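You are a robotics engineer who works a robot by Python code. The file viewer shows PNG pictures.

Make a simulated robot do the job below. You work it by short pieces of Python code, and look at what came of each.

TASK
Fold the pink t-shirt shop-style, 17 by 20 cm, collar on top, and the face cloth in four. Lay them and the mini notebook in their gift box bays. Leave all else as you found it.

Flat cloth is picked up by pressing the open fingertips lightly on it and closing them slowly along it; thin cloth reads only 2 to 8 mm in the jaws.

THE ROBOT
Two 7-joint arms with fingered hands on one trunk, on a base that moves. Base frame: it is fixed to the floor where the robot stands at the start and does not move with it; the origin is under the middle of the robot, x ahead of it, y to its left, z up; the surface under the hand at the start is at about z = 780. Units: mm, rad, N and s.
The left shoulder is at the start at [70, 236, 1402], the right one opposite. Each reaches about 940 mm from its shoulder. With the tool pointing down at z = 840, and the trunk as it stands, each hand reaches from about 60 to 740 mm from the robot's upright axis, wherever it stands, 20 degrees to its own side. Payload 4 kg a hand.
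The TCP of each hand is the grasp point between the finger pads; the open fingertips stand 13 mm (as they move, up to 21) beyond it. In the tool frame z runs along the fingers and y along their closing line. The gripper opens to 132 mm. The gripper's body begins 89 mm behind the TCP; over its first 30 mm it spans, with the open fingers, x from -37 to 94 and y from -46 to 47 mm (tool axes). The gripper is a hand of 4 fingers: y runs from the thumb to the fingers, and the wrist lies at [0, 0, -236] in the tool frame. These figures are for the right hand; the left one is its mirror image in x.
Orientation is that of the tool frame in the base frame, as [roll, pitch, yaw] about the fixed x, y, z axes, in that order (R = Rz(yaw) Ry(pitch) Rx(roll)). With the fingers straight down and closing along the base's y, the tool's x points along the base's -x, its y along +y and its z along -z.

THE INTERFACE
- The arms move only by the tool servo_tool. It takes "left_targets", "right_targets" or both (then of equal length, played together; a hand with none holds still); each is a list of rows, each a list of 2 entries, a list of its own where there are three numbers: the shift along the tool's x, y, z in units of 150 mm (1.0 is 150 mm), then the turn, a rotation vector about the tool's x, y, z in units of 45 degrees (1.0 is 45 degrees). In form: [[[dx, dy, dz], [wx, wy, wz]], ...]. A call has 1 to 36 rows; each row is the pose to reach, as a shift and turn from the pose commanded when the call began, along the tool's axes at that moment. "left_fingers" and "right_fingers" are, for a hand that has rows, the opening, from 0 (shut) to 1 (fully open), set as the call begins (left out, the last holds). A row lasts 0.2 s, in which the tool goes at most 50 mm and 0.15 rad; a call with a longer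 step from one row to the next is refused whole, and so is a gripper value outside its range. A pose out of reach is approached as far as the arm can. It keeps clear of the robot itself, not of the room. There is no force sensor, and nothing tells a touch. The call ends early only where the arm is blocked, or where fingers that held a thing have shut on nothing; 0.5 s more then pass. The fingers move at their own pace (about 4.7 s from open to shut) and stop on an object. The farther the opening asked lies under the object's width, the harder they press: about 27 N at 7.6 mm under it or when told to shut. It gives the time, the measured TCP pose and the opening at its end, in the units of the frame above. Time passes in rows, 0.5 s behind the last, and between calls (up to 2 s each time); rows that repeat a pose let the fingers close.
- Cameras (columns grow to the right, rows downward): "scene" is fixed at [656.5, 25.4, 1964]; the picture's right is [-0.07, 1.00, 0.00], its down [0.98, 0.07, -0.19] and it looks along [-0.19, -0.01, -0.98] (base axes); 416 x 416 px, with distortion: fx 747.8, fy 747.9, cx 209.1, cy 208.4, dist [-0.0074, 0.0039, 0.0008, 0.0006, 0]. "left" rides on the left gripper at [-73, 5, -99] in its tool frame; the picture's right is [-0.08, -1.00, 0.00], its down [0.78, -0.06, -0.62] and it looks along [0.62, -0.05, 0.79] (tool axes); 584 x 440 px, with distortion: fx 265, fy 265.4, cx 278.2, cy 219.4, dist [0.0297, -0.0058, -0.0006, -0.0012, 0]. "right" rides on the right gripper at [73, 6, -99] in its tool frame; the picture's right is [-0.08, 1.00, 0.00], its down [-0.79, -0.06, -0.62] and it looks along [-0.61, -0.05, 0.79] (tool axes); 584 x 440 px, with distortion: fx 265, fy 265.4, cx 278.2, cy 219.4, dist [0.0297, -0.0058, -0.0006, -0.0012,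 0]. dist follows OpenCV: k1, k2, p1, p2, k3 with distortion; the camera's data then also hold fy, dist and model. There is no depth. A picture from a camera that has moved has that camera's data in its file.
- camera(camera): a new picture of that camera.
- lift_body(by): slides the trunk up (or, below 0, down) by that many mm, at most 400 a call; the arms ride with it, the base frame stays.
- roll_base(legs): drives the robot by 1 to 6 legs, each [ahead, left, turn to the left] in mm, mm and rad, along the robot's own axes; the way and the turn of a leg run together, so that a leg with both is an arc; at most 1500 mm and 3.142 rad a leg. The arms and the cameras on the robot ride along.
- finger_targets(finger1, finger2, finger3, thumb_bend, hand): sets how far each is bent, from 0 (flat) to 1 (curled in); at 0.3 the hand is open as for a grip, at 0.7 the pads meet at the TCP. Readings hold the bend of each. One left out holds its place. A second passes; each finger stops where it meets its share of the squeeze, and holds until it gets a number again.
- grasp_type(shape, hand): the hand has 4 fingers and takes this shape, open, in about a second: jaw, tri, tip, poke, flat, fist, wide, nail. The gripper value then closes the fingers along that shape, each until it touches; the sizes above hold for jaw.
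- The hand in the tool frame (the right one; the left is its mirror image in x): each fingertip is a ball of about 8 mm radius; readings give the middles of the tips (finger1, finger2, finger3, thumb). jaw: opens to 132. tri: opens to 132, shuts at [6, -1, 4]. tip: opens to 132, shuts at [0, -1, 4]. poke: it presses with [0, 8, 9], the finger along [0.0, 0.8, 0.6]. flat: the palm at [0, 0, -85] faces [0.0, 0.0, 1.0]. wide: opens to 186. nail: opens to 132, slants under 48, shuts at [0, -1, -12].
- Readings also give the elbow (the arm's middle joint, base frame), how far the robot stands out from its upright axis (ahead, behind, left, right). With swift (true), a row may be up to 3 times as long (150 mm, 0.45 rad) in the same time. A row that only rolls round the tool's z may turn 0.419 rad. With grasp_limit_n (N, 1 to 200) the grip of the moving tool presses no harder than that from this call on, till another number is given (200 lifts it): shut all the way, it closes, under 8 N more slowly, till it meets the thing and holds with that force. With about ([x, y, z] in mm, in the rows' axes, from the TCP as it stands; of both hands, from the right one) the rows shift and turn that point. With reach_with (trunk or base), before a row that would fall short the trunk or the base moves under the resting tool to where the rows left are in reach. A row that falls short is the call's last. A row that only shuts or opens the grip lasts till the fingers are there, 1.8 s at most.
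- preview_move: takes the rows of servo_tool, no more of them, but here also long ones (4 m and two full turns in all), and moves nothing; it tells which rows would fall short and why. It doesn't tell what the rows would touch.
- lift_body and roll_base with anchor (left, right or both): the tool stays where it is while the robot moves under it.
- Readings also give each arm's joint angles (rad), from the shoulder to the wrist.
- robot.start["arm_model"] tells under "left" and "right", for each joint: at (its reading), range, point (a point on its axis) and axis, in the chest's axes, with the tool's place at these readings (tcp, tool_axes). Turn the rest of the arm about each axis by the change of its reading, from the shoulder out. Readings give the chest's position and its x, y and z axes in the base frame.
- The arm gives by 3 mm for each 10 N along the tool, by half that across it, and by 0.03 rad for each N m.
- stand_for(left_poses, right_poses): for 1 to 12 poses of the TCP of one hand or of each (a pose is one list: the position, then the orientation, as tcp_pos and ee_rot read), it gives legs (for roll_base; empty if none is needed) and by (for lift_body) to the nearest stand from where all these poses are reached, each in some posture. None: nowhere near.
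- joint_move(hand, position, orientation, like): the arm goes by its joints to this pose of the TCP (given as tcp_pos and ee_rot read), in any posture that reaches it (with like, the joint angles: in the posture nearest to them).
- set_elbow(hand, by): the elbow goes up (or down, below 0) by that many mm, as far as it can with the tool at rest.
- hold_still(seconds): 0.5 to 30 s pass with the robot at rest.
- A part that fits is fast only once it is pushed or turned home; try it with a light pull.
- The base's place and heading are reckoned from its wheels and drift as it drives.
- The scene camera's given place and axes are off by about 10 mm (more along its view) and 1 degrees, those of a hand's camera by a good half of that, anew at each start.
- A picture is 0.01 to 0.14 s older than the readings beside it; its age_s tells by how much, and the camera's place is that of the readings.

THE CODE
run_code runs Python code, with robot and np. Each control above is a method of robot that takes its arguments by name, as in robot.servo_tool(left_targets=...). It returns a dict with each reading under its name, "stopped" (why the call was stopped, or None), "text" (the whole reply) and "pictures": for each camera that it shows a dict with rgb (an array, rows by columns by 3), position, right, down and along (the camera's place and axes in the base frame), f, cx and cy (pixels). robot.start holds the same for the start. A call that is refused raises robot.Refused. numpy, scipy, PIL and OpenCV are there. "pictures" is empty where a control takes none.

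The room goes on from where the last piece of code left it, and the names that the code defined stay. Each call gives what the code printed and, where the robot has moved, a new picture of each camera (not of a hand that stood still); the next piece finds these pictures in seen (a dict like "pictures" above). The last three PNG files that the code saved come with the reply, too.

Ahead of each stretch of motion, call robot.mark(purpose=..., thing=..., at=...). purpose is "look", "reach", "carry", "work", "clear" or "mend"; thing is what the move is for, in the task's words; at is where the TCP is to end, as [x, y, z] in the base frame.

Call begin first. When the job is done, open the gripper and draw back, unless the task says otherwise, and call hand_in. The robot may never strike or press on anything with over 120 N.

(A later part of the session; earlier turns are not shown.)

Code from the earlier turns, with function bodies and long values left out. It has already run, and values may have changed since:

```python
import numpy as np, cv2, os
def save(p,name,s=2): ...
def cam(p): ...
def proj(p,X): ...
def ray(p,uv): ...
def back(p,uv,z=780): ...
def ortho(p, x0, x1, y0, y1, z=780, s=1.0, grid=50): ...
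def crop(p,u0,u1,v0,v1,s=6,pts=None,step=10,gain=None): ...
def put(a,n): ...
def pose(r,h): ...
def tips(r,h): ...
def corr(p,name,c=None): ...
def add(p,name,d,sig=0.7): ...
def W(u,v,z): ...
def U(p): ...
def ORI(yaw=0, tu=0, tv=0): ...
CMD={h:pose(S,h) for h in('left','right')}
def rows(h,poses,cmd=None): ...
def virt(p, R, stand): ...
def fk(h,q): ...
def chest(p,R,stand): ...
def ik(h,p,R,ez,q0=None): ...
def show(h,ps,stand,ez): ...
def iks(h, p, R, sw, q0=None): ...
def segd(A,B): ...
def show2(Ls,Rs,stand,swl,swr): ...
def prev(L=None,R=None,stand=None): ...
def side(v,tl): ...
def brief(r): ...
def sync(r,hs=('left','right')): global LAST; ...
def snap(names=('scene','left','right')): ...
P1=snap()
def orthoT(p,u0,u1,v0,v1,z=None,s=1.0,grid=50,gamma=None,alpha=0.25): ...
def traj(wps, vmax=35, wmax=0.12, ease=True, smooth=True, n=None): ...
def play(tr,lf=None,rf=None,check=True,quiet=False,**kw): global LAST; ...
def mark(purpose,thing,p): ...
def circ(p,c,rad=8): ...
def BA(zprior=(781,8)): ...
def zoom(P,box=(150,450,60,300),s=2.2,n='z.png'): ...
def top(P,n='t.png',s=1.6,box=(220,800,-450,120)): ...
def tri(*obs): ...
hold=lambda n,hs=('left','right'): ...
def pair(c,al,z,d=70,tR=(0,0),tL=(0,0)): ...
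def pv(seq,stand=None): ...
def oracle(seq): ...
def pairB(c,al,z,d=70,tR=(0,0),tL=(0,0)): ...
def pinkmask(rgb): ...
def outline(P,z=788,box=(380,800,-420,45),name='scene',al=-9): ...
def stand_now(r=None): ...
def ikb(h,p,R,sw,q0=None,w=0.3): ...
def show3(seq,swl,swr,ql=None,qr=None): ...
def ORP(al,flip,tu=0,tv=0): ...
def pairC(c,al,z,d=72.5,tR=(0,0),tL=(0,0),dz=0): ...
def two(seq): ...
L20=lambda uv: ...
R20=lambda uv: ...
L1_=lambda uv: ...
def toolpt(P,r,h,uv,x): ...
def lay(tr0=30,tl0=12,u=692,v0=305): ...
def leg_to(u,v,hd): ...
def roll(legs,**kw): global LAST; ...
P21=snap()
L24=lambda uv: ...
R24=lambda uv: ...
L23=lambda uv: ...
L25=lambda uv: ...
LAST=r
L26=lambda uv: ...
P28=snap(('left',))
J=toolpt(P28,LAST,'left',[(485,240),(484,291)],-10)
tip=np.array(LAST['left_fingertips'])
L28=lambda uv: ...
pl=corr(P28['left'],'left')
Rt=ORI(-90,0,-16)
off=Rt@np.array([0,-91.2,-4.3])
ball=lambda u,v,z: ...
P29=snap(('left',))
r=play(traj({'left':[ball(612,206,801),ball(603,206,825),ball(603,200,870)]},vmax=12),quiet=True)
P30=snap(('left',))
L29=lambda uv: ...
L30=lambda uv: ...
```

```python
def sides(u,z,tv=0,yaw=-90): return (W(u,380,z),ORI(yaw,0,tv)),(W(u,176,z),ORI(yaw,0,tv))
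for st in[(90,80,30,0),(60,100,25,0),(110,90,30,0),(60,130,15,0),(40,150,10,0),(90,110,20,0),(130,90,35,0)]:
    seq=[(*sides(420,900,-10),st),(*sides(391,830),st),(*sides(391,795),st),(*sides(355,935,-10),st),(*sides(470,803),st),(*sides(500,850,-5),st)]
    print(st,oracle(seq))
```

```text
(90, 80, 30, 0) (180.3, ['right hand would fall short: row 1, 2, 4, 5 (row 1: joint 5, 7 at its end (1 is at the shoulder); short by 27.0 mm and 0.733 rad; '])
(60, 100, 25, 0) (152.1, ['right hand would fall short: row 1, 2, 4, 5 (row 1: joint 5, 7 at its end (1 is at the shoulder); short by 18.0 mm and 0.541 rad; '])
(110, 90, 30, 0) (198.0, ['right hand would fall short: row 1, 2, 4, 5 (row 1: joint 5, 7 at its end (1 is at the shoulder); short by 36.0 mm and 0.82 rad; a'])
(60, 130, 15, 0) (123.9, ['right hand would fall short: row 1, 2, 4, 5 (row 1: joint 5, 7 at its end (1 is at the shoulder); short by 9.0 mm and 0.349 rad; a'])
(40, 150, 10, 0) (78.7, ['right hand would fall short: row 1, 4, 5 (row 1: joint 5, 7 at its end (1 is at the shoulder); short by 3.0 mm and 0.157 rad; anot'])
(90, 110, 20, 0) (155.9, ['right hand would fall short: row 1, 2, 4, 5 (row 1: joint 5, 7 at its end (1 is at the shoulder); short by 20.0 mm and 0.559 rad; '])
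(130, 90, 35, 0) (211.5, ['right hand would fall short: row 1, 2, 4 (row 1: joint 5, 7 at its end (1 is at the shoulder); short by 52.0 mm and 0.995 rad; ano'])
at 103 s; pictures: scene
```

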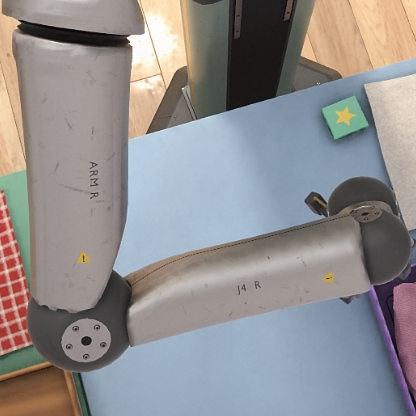

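```python
def sides(u,z,tv=0,vl=380,vr=176,tvr=None,tur=0,tul=0): return (W(u,vl,z),ORI(-90,tul,tv)),(W(u,vr,z),ORI(90,tur,tv if tvr is None else tvr))
for st in[(90,80,30,0),(60,100,25,0),(110,90,30,0),(60,130,15,0),(130,90,35,0),(150,90,35,0),(170,100,40,0)]:
    seq=[(*sides(420,900,-10,tur=10),st),(*sides(391,830),st),(*sides(391,795),st),(*sides(360,935,-10,tur=10),st),(*sides(475,803),st),(*sides(505,850,-5),st)]
    a=oracle(seq)
    # bay for the cloth (left) and notebook (right)
    rest=(W(480,100,930),ORI(60,15,-10))
    seq=[((W(430,280,830),ORI(-180)),rest,st),((W(430,280,795),ORI(-180)),rest,st),((W(652,440,950),ORI(-180,0,-15)),rest,st),((W(652,345,808),ORI(-180,5,-5)),rest,st)]
    b=oracle(seq)
    restL=(W(450,560,950),ORI(-120,0,-10))
    seq=[(restL,(W(309,100,840),ORI(0)),st),(restL,(W(309,100,797),ORI(0)),st),(restL,(W(560,250,880),ORI(0,5,-10)),st),(restL,(W(778,380,850),ORI(0,5,-5)),st),(restL,(W(778,380,800),ORI(0)),st)]
    print(st,a,b,oracle(seq))
```

```text
(90, 80, 30, 0) (0, []) (51.5, ["left hand would fall short: row 4 (row 4: the arm would meet the robot's body; short by 28.0 mm and 0.035 rad; the last pose is in"]) (89.7, ['right hand would fall short: row 4, 5 (row 4: the arm is stretched; short by 48.0 mm and 0.017 rad; the last pose is in reach with'])
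(60, 100, 25, 0) (0, []) (55.5, ['left hand would fall short: row 4 (row 4: the arm is stretched; short by 32.0 mm and 0.035 rad; the last pose is in reach with the']) (117.5, ['right hand would fall short: row 4, 5 (row 4: the arm is stretched; short by 74.0 mm and 0.035 rad; no clear posture reaches the l'])
(110, 90, 30, 0) (0, []) (29.7, ["left hand would fall short: row 4 (row 4: the arm would meet the robot's body; short by 8.0 mm and 0.017 rad; the last pose is in "]) (85.7, ['right hand would fall short: row 4, 5 (row 4: joint 3 at its end (1 is at the shoulder); short by 44.0 mm and 0.017 rad; the last '])
(60, 130, 15, 0) (0, []) (0, []) (139.5, ['right hand would fall short: row 4, 5 (row 4: the arm is stretched; short by 96.0 mm and 0.035 rad; no clear posture reaches the l'])
(130, 90, 35, 0) (0, []) (49.5, ["left hand would fall short: row 4 (row 4: the arm would meet the robot's body; short by 26.0 mm and 0.035 rad; the last pose is in"]) (50.0, ['right hand would fall short: row 4, 5 (row 4: joint 3 at its end (1 is at the shoulder); short by 10.0 mm and 0.0 rad; the last po'])
(150, 90, 35, 0) (0, []) (27.0, ["left hand would fall short: row 4 (row 4: the arm would meet the robot's body; short by 7.0 mm and 0.0 rad; the last pose is in re"]) (80.2, ['right hand would fall short: row 5 (row 5: joint 3 at its end (1 is at the shoulder); short by 48.0 mm and 0.122 rad; the last pos'])
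(170, 100, 40, 0) (36.7, ["right hand would fall short: row 4 (row 4: the arm would meet the robot's body; short by 15.0 mm and 0.017 rad; another posture of"]) (42.7, ["left hand would fall short: row 4 (row 4: the arm would meet the robot's body; short by 21.0 mm and 0.017 rad; the last pose is in"]) (37.5, ['right hand would fall short: row 5 (row 5: joint 3 at its end (1 is at the shoulder); short by 14.0 mm and 0.035 rad; another post'])
at 103 s; pictures: scene
```

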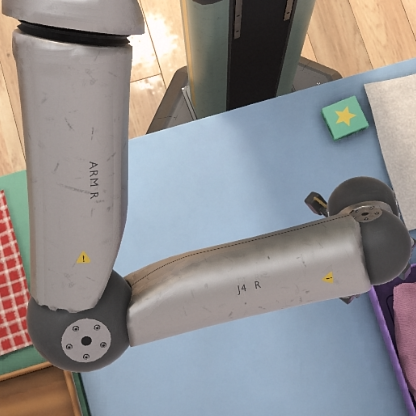

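```python
st=(110,105,20,0)
seq=[(*sides(420,900,-10,tur=10),st),(*sides(391,830),st),(*sides(391,795),st),(*sides(360,935,-10,tur=10),st),(*sides(475,803),st),(*sides(505,850,-5),st)]
rest=(W(480,100,930),ORI(60,15,-10))
seq2=[((W(430,280,830),ORI(-180)),rest,st),((W(430,280,795),ORI(-180)),rest,st),((W(652,440,950),ORI(-180,0,-15)),rest,st),((W(652,345,808),ORI(-180,5,-5)),rest,st)]
a,b=oracle(seq),oracle(seq2); print(a,b)
if a[0]==0:
    mark('reach','face cloth',W(391,380,860))
    r=roll([leg_to(110,105,20)])
    P31=snap()
```

```text
(0, []) (0, [])
t 105.1 stopped None base [64.6, 141.0, 0.711] trunk [-926.0, 14.0]
left uvz [567.1  414.63 891.2 ] dcmd [0. 0. 0.] drot [0. 0. 0.] open 139.5 bend [0.4, 0.4, 0.4, 0.23] q [ 0.07  0.04 -0.31  1.65  0.02 -1.43  0.19] elb [ 144.  378. 1103.]
right uvz [493.11 219.7  950.  ] dcmd [0. 0. 0.] drot [0. 0. 0.] open 33.8 bend [0.6, 0.6, 0.6, 0.6] q [ 1.02  0.48 -1.61  1.99 -1.26 -0.77  0.84] elb [ 563. -113. 1277.]
(np.float64(109.69707519355212), np.float64(109.63900626136744), np.float64(20.33729923380153), 44.799999999999955)
at 105 s; pictures: scene, right, left
```

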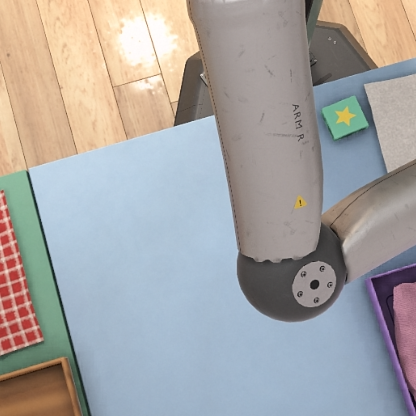

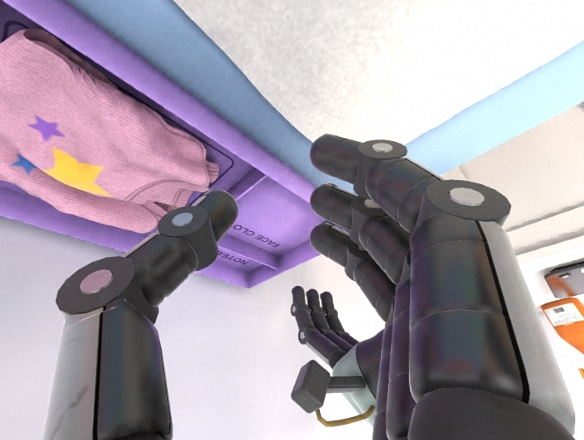

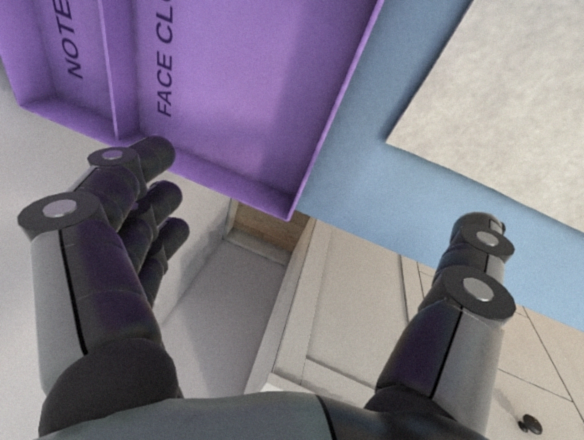

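```python
put(np.hstack([orthoT(corr(P31['left'],'left'),230,850,60,520,z=782,s=1.5,grid=20),orthoT(corr(P31['right'],'right'),230,850,60,520,z=782,s=1.5,grid=20,gamma=1.6)]),'a.png')
put(np.hstack([orthoT(corr(P1['left'],'left'),230,600,60,480,z=782,s=1.6,grid=20),orthoT(corr(P21['left'],'left'),230,600,60,480,z=782,s=1.6,grid=20)]),'b.png')
```

```text
at 105 s; pictures: a.png, b.png
```

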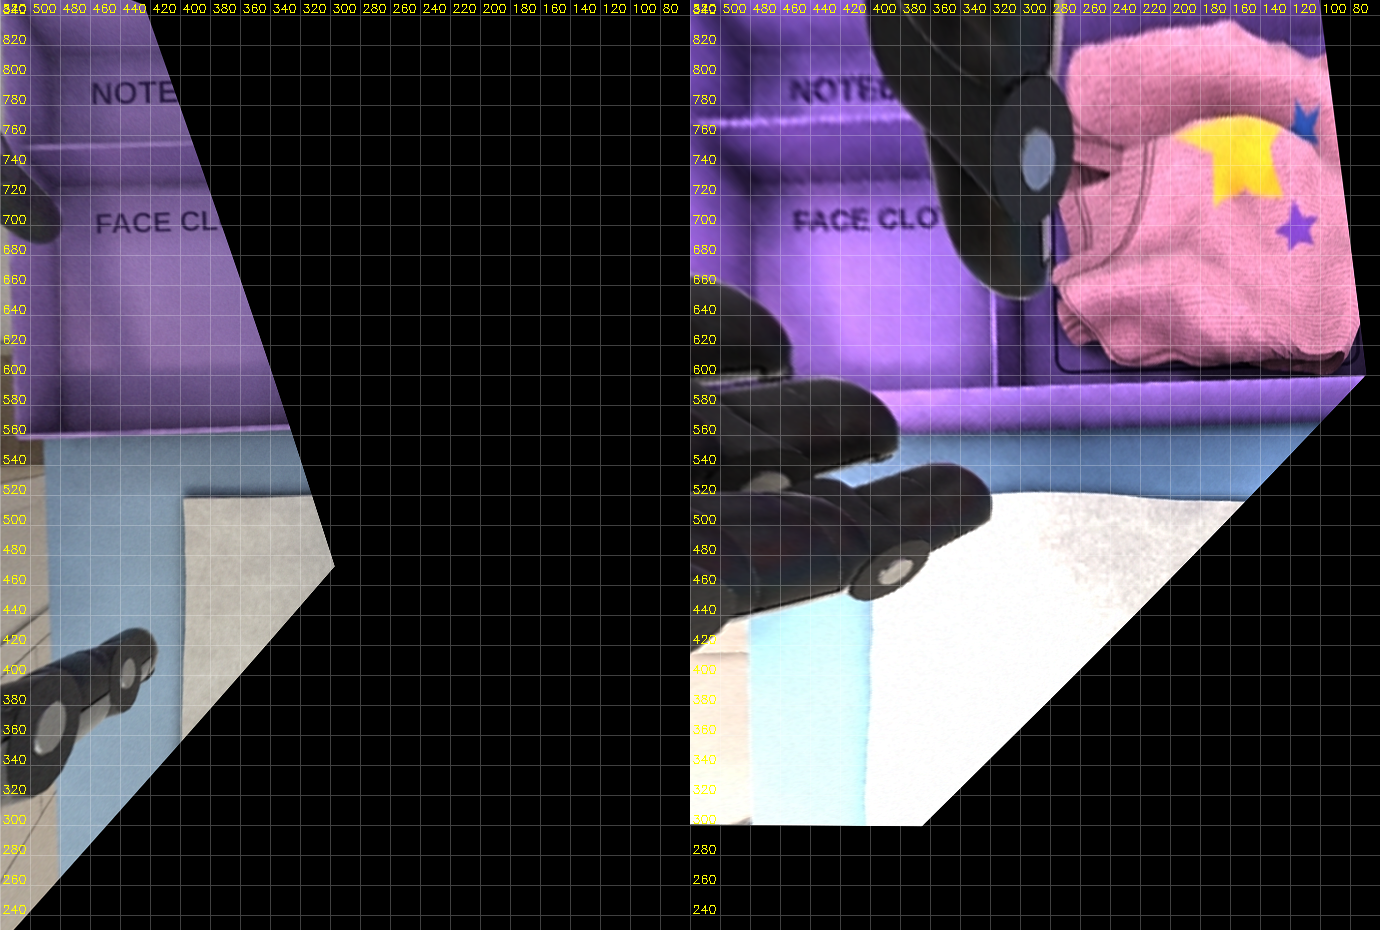

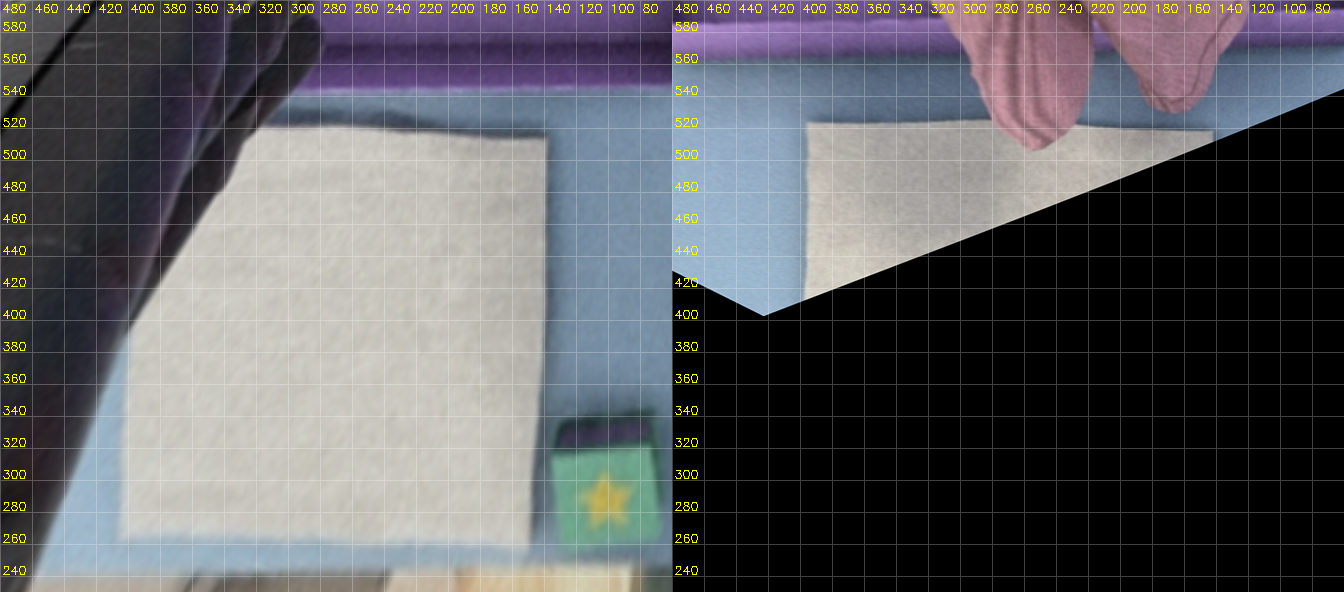

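```python
g=sides(391,842,0,vl=374,vr=174)
mark('reach','face cloth',g[0][0])
r=play(traj(two([((W(450,392,890),ORI(-85,0,-8)),(W(425,185,900),ORI(80,5,-6))),g]),vmax=24,wmax=0.1),lf=0.36,rf=0.36)
if r:
    P32=snap()
    put(np.hstack([orthoT(corr(P32['left'],'left'),230,560,280,440,z=782,s=3,grid=20),orthoT(corr(P32['right'],'right'),230,560,60,300,z=782,s=3,grid=20,gamma=2.5)]),'a.png')
```

```text
t 108.0 stopped None base [64.8, 140.9, 0.711] trunk [-926.0, 14.0]
left uvz [391.6  373.63 841.7 ] dcmd [ 0.6  -0.37 -0.3 ] drot [0.11 0.03 0.01] open 46.2 bend [0.56, 0.56, 0.56, 0.56] q [-0.26  0.07 -0.26  1.86 -0.12 -1.59  0.03] elb [  31.  348. 1104.]
right uvz [391.48 173.63 841.7 ] dcmd [ 0.48 -0.37 -0.3 ] drot [-0.23  0.09  0.04] open 47.1 bend [0.56, 0.56, 0.56, 0.56] q [ 1.01  0.26 -1.97  1.78 -1.14 -0.64  0.28] elb [ 547.  -46. 1255.]
at 108 s; pictures: scene, right, left, a.png
```

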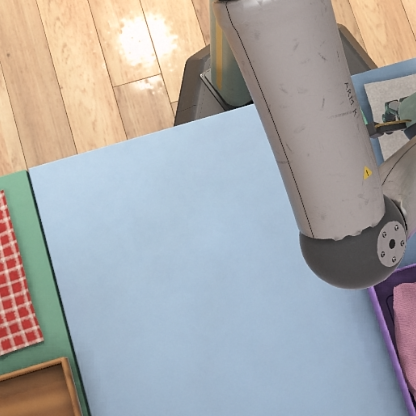

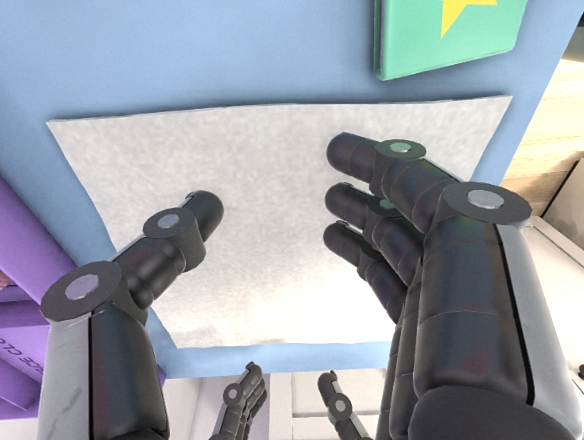

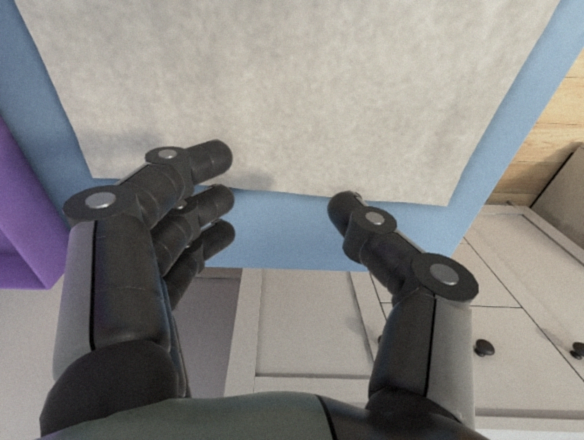

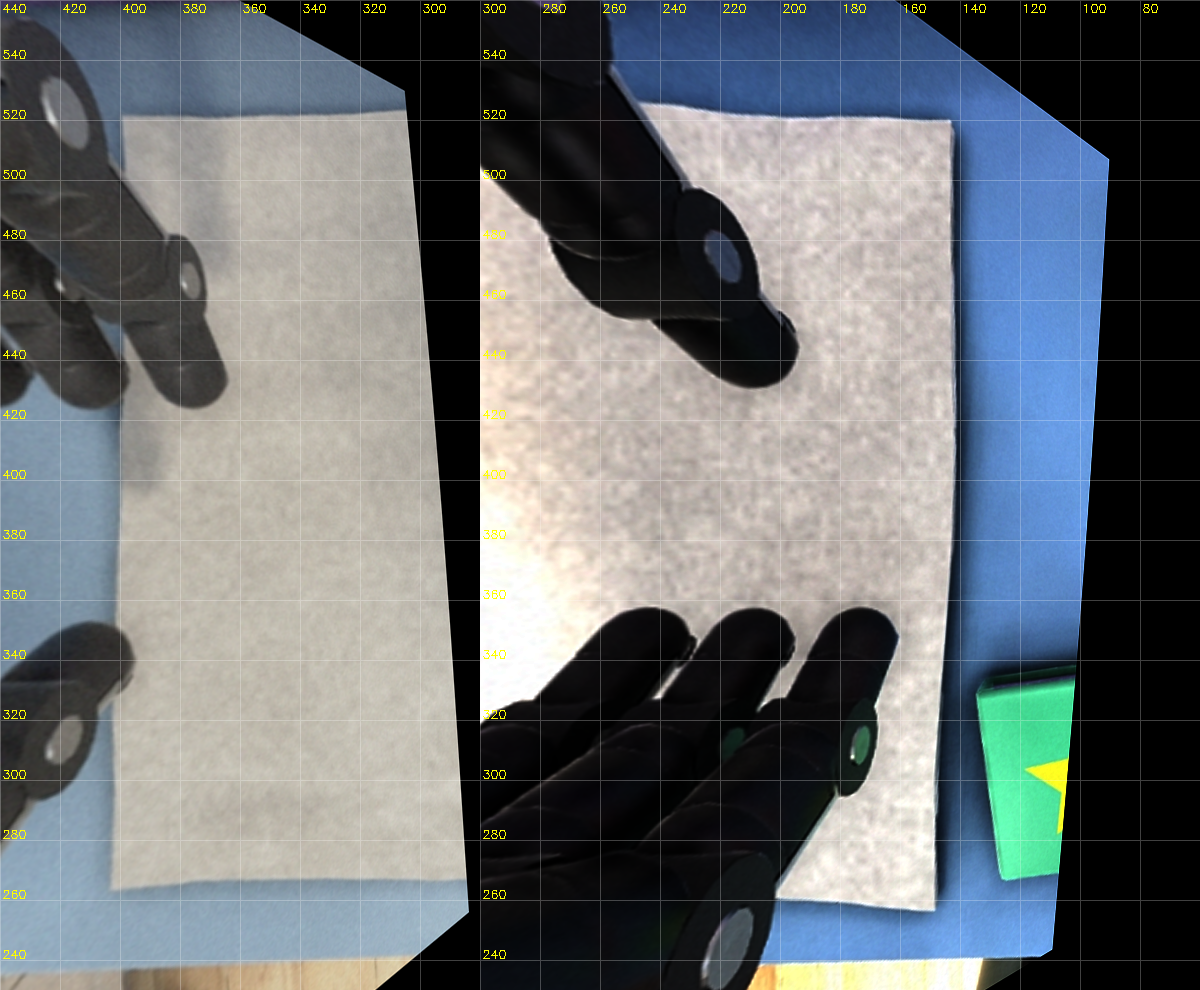

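```python
gl=(W(393.3,373,793),ORI(-90,0,-1.3)); gr=(W(389.3,172,794),ORI(90,0,1.3))
mark('reach','face cloth',gl[0])
r=play(traj({'left':[gl],'right':[gr]},vmax=11)); print(r['left_fingertips'],r['right_fingertips'])
P33=snap()
```

```text
t 109.9 stopped None base [64.8, 140.9, 0.711] trunk [-926.0, 14.0]
left uvz [393.91 372.67 797.1 ] dcmd [ 0.61 -0.33  4.1 ] drot [0.11 0.18 0.12] open 46.8 bend [0.56, 0.56, 0.56, 0.56] q [-0.24  0.09 -0.28  1.72 -0.11 -1.44  0.04] elb [  36.  356. 1103.]
right uvz [390.11 171.69 797.3 ] dcmd [ 0.81 -0.31  3.3 ] drot [-0.11 -0.23 -0.07] open 47.7 bend [0.56, 0.56, 0.56, 0.55] q [ 0.95  0.26 -2.    1.65 -1.   -0.63  0.13] elb [ 535.  -48. 1236.]
[[-22.8, 32.2, 5.1], [0.1, 31.0, 4.4], [22.6, 32.1, 5.7], [0.8, -32.7, 3.7]] [[23.2, 31.1, 5.5], [-0.4, 30.8, 5.4], [-22.7, 31.1, 5.1], [-0.2, -33.4, 3.0]]
at 110 s; pictures: scene, right, left
```

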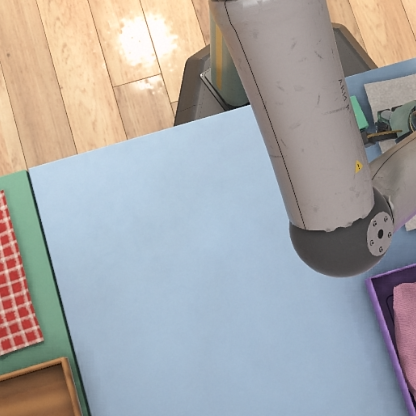

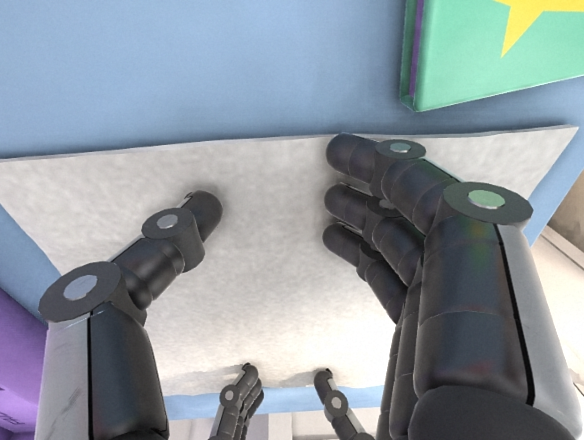

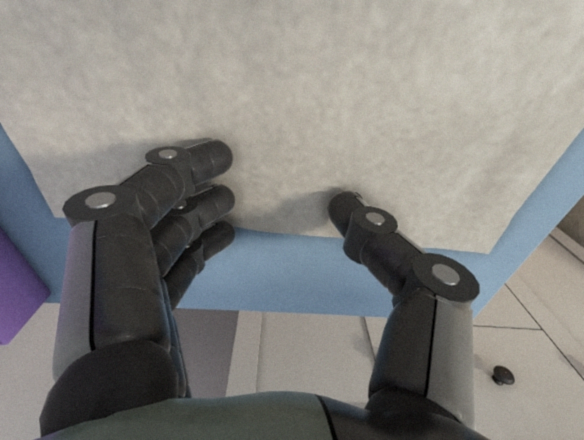

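```python
gl=(W(393.3,373,795),ORI(-90,0,-1.5)); gr=(W(389.3,172,795.3),ORI(90,0,1.8))
r=play({'left':[gl]*10,'right':[gr]*10},lf=0,rf=0,grasp_limit_n=12); print(r['left_fingertips'],r['right_fingertips'])
P34=snap()
```

```text
t 112.4 stopped None base [64.8, 140.9, 0.711] trunk [-926.0, 14.0]
left uvz [394.46 372.14 797.8 ] dcmd [ 1.16 -0.86  2.8 ] drot [0.11 0.21 0.12] open 0.0 bend [0.72, 0.7, 0.72, 0.68] q [-0.24  0.09 -0.28  1.73 -0.11 -1.44  0.04] elb [  35.  355. 1103.]
right uvz [389.79 172.55 798.6 ] dcmd [0.49 0.55 3.3 ] drot [ 0.17 -0.33 -0.01] open 0.0 bend [0.71, 0.7, 0.71, 0.67] q [ 0.95  0.26 -2.    1.66 -1.   -0.62  0.12] elb [ 536.  -51. 1237.]
[[-23.3, 4.4, 4.6], [-0.1, 8.5, 5.6], [22.3, 1.7, 5.0], [-0.1, -14.1, 4.3]] [[23.6, 3.6, 5.8], [0.4, 6.9, 6.8], [-22.6, 2.7, 6.4], [0.1, -16.2, 3.4]]
at 113 s; pictures: scene, right, left
```

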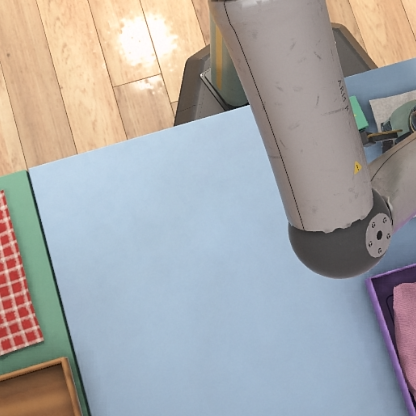

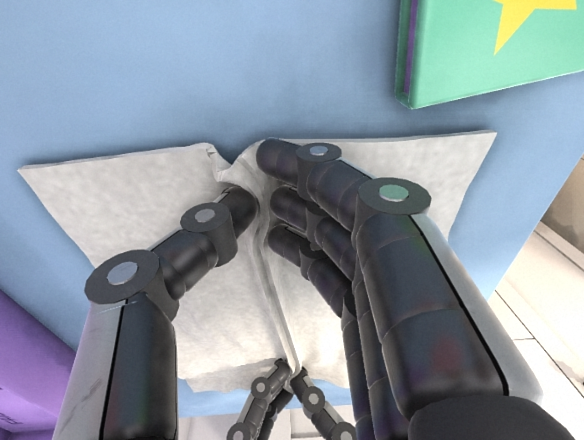

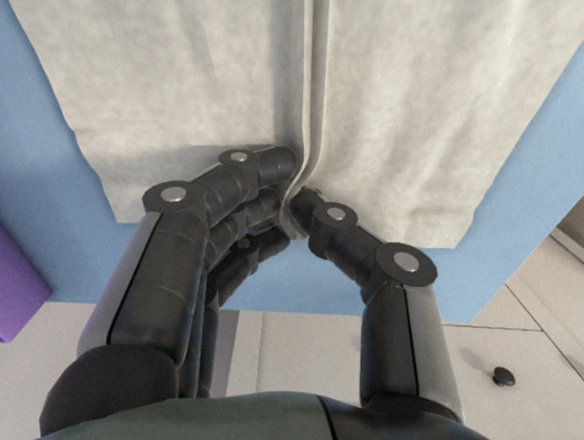

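```python
print('R corners',U(back(corr(P34['right'],'right'),[(18,167),(496,131)],785))[:,:2],'tips',U(tips(r,'right'))[[1,3],0])
print('L corners',U(back(corr(P34['left'],'left'),[(116,222),(456,249)],784))[:,:2],'tips',U(tips(r,'left'))[[1,3],0])
mark('work','face cloth',W(372,374,922))
seq=[((W(392,373,825),ORI(-90,0,-2)),(W(389,172,825),ORI(90,0,0))),((W(372,374,922),ORI(-90,0,-8)),(W(372,171,922),ORI(90,5,-8)))]
r=play(traj(two(seq),vmax=20))
if r: P35=snap(); print(r['left_fingertips'],r['right_fingertips'])
```

```text
R corners [[498.39 147.32]
 [288.43 148.95]] tips [382.72 405.9 ]
L corners [[488.42 399.79]
 [285.55 400.41]] tips [403.08 380.46]
t 114.9 stopped None base [64.8, 140.9, 0.711] trunk [-926.0, 14.0]
left uvz [372.37 372.14 922.5 ] dcmd [ 0.37 -1.86  0.5 ] drot [-0.    0.    0.18] open 0.0 bend [0.72, 0.69, 0.73, 0.69] q [-0.42  0.06 -0.21  2.19 -0.13 -1.63 -0.02] elb [ -18.  329. 1118.]
right uvz [372.72 171.11 922.2 ] dcmd [0.72 0.11 0.2 ] drot [ 0.23 -0.15 -0.09] open 0.0 bend [0.74, 0.7, 0.73, 0.67] q [ 1.21  0.14 -2.1   2.11 -1.29 -0.76  0.79] elb [ 567.    5. 1311.]
[[-22.7, 1.8, 5.3], [0.3, 9.2, 6.7], [22.7, 0.3, 3.7], [0.0, -13.4, 3.5]] [[23.2, -1.1, 3.1], [0.5, 7.4, 5.7], [-22.4, -0.2, 4.6], [0.0, -15.8, 3.9]]
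at 115 s; pictures: scene, right, left
```

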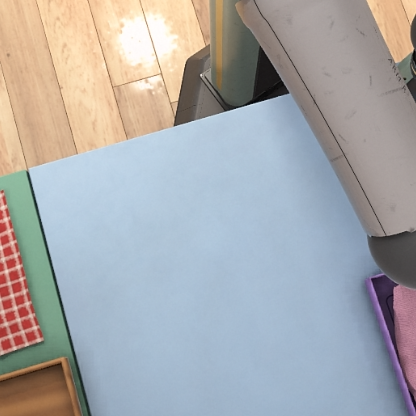

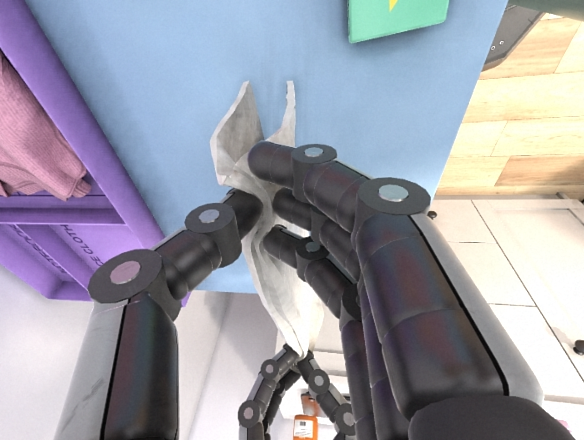

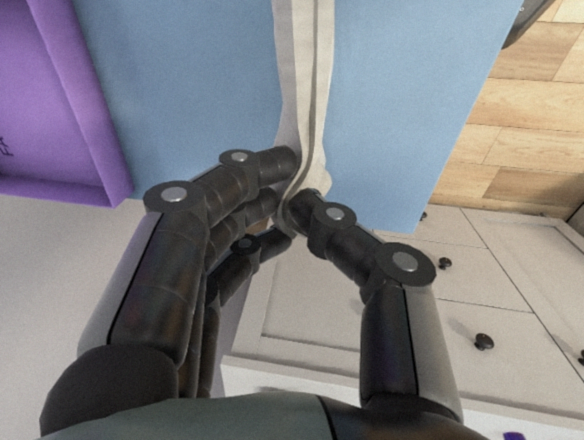

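```python
mark('work','face cloth',W(480,374,805))
pth=[(343,906,-8,5),(348,890,-7,4),(387,880,-5,3),(427,855,-3,2),(463,820,0,0),(480,805,0,0)]
seq=[((W(u,375,z),ORI(-90,0,tv)),(W(u,172,z),ORI(90,tu,tv))) for u,z,tv,tu in pth]
r=play(traj(two(seq),vmax=16))
if r: P36=snap()
```

```text
t 119.3 stopped None base [64.8, 140.9, 0.711] trunk [-926.0, 14.0]
left uvz [480.27 373.09 805.1 ] dcmd [ 0.27 -1.91  0.1 ] drot [-0.11  0.03  0.12] open 0.0 bend [0.72, 0.69, 0.73, 0.69] q [-0.01  0.01 -0.3   1.5  -0.1  -1.49  0.04] elb [ 122.  358. 1100.]
right uvz [480.48 172.54 806.2 ] dcmd [0.48 0.54 1.2 ] drot [0.17 0.03 0.1 ] open 0.0 bend [0.74, 0.7, 0.73, 0.67] q [ 1.16  0.25 -2.17  1.58 -0.86 -0.4   0.09] elb [ 569.  -36. 1295.]
at 119 s; pictures: scene, right, left
```

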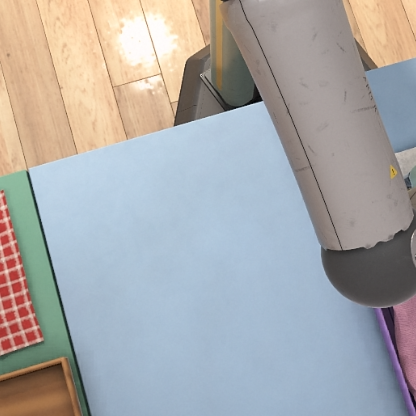

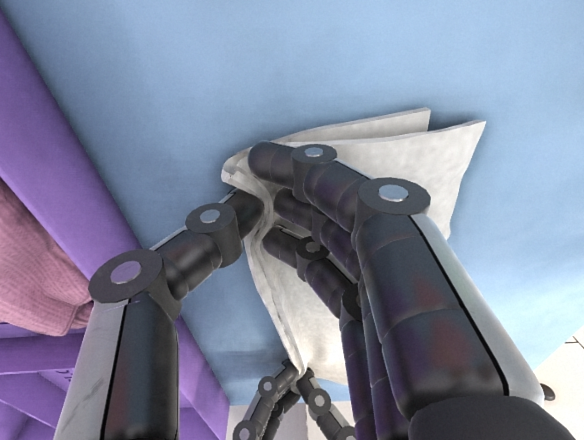

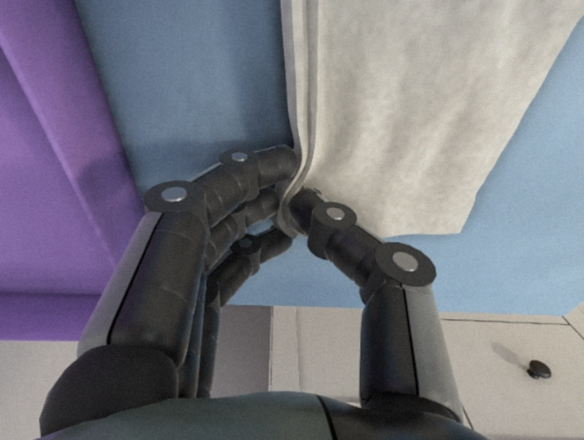

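```python
print('top',U(back(corr(P36['right'],'right'),[(486,121),(450,238)],787))[:,:2],'bottom',U(back(corr(P36['right'],'right'),[(431,108),(429,128)],784))[:,:2])
print('L top',U(back(corr(P36['left'],'left'),[(461,232),(575,18)],786))[:,:2],U(tips(r,'right'))[[1,3]],U(tips(r,'left'))[[1,3]])
put(crop(P36['right'],190,510,80,300,4,step=20,gain=2.0),'a.png')
```

```text
top [[384.81 144.93]
 [377.58 214.01]] bottom [[408.41 138.42]
 [406.78 147.17]]
L top [[367.91 394.  ]
 [379.2  291.3 ]] [[473.67 172.85 800.4 ]
 [493.97 172.98 801.49]] [[487.67 373.49 799.29]
 [466.87 373.05 801.61]]
at 119 s; pictures: a.png
```

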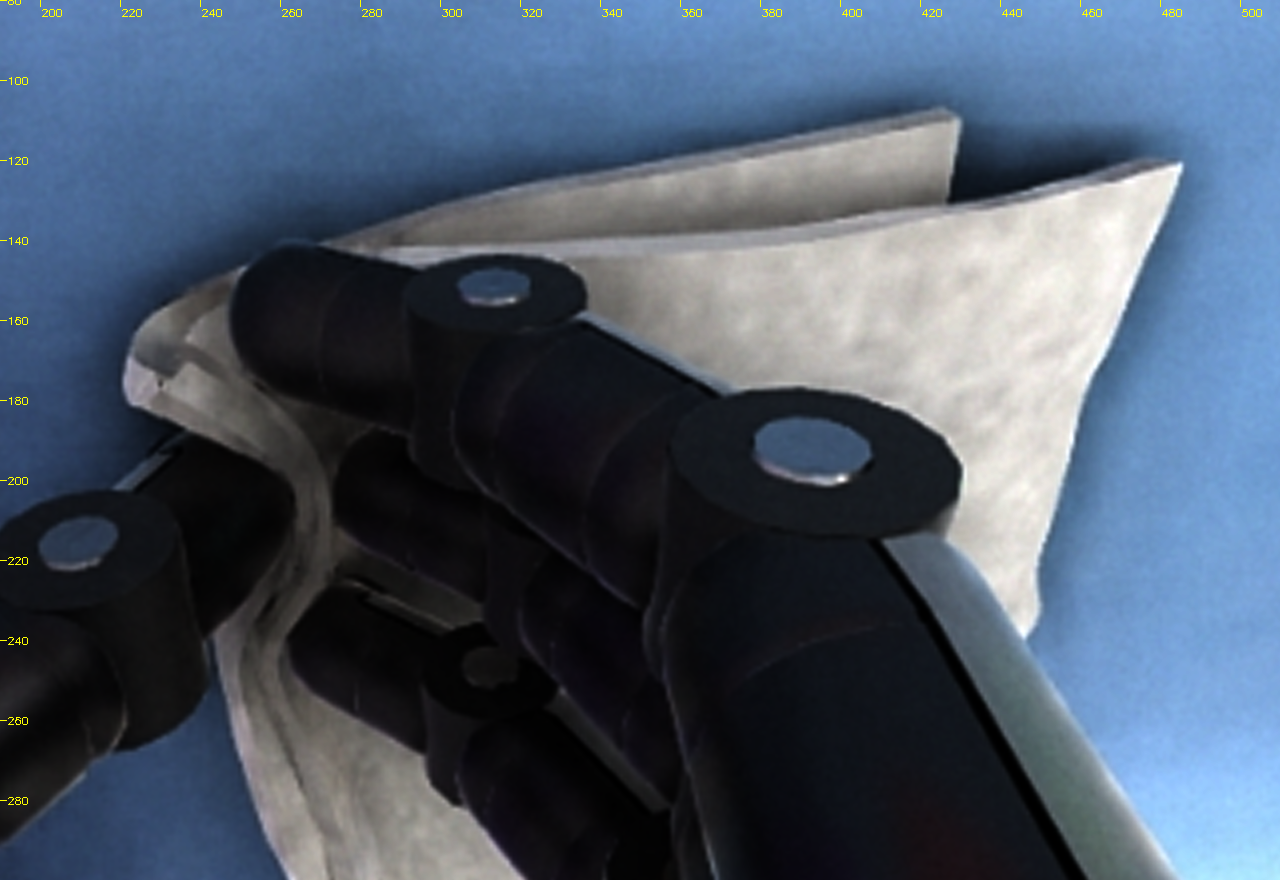

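```python
P=snap(['left','right','scene'])
print(type(P), P.keys() if hasattr(P,'keys') else None)
for h in ('left','right'):
    print(h, U(CMD[h][0]))
import inspect
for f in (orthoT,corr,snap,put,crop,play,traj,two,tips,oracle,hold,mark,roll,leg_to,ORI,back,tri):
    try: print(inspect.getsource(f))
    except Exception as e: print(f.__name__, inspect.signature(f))
```

```text
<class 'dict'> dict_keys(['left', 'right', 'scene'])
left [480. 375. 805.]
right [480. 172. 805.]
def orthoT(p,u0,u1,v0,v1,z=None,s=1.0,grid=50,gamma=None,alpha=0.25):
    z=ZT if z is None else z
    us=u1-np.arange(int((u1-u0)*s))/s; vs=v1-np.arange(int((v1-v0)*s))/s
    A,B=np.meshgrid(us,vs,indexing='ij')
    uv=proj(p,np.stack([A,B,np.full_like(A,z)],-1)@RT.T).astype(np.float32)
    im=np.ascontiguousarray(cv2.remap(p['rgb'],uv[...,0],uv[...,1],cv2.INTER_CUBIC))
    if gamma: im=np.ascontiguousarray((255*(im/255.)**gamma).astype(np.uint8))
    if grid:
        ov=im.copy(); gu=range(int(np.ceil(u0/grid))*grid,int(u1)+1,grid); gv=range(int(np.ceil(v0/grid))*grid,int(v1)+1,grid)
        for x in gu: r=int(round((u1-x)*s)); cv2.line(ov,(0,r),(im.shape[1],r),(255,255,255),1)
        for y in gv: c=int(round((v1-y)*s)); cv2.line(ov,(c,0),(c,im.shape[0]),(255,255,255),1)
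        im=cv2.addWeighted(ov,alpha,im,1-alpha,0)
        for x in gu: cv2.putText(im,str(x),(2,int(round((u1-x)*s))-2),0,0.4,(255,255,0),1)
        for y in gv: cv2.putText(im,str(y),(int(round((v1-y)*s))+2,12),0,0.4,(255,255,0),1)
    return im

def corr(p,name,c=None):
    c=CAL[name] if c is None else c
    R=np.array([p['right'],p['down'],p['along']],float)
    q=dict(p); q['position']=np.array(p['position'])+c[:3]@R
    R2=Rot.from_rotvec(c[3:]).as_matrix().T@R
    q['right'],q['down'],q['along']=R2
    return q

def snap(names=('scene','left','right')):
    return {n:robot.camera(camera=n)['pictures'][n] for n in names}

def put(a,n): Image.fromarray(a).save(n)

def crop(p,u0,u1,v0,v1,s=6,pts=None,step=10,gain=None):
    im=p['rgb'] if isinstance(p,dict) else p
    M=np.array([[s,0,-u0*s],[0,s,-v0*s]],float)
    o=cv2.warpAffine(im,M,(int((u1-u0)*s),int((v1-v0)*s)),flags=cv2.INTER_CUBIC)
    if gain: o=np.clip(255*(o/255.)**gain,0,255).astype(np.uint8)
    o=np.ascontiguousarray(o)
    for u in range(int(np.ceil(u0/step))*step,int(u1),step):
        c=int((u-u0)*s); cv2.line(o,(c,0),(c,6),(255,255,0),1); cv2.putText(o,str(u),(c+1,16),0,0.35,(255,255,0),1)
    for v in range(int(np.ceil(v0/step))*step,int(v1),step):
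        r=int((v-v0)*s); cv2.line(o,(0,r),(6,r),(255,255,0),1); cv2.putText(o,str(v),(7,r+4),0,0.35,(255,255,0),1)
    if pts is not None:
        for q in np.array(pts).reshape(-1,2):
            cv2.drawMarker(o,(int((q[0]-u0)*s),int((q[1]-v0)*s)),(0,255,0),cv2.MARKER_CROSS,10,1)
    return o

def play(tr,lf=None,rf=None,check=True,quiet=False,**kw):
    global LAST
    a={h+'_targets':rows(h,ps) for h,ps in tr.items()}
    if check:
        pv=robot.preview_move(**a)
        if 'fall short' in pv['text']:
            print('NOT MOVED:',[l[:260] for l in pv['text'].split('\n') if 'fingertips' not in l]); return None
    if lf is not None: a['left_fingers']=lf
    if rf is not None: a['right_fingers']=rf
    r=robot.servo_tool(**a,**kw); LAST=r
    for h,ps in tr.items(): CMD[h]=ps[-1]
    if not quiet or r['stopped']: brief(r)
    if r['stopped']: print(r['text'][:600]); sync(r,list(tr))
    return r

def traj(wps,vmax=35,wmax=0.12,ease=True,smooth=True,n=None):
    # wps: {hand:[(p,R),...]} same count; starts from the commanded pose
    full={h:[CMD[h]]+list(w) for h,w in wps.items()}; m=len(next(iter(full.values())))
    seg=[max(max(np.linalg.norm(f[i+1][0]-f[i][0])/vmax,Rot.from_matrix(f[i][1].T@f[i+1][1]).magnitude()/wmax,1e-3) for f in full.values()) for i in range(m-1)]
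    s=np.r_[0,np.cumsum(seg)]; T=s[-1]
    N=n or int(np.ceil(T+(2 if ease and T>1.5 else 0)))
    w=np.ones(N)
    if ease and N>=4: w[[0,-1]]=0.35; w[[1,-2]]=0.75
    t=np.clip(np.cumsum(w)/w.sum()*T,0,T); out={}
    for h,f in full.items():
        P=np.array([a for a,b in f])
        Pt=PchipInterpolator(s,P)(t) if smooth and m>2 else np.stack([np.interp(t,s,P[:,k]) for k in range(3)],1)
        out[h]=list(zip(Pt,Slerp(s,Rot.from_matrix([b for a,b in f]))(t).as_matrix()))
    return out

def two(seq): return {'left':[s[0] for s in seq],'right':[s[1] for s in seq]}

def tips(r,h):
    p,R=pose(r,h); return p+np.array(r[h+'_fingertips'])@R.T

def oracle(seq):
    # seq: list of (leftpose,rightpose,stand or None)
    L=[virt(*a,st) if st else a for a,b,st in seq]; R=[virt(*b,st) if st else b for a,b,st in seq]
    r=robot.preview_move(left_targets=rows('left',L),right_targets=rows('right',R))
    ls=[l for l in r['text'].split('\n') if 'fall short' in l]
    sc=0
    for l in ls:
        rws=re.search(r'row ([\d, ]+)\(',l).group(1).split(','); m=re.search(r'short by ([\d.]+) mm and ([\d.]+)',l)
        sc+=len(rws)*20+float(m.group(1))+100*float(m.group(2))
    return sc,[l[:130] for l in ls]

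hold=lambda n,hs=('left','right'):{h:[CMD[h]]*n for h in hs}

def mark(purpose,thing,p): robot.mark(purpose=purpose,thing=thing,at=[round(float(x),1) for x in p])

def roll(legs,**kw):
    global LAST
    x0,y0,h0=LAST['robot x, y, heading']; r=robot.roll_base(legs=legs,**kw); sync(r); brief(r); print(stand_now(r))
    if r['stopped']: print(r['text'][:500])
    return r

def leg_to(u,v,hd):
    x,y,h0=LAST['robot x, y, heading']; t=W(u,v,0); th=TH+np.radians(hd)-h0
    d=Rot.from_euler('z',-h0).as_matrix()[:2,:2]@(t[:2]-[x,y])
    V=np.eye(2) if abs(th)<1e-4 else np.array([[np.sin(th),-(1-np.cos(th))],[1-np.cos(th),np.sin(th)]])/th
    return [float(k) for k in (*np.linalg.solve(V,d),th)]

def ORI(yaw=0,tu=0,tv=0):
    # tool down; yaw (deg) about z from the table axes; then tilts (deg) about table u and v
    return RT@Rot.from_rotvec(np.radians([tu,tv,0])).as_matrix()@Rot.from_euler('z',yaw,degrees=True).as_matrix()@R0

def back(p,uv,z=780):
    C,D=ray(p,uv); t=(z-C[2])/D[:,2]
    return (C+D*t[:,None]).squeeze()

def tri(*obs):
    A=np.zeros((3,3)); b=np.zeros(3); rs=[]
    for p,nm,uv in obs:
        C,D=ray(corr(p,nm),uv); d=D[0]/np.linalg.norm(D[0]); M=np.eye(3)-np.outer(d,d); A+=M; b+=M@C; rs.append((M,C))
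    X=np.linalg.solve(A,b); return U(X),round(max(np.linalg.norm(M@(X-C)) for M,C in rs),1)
at 119 s; pictures: none, as the robot has not moved
```

```python
a=crop(P['left'],0,584,0,440,s=2,step=50)
b=crop(P['right'],0,584,0,440,s=2,step=50,gain=2.0)
put(a,'a.png'); put(b,'b.png')
put(crop(P['scene'],0,416,0,416,s=2,step=50),'c.png')
```

```text
at 119 s; pictures: a.png, b.png, c.png
```

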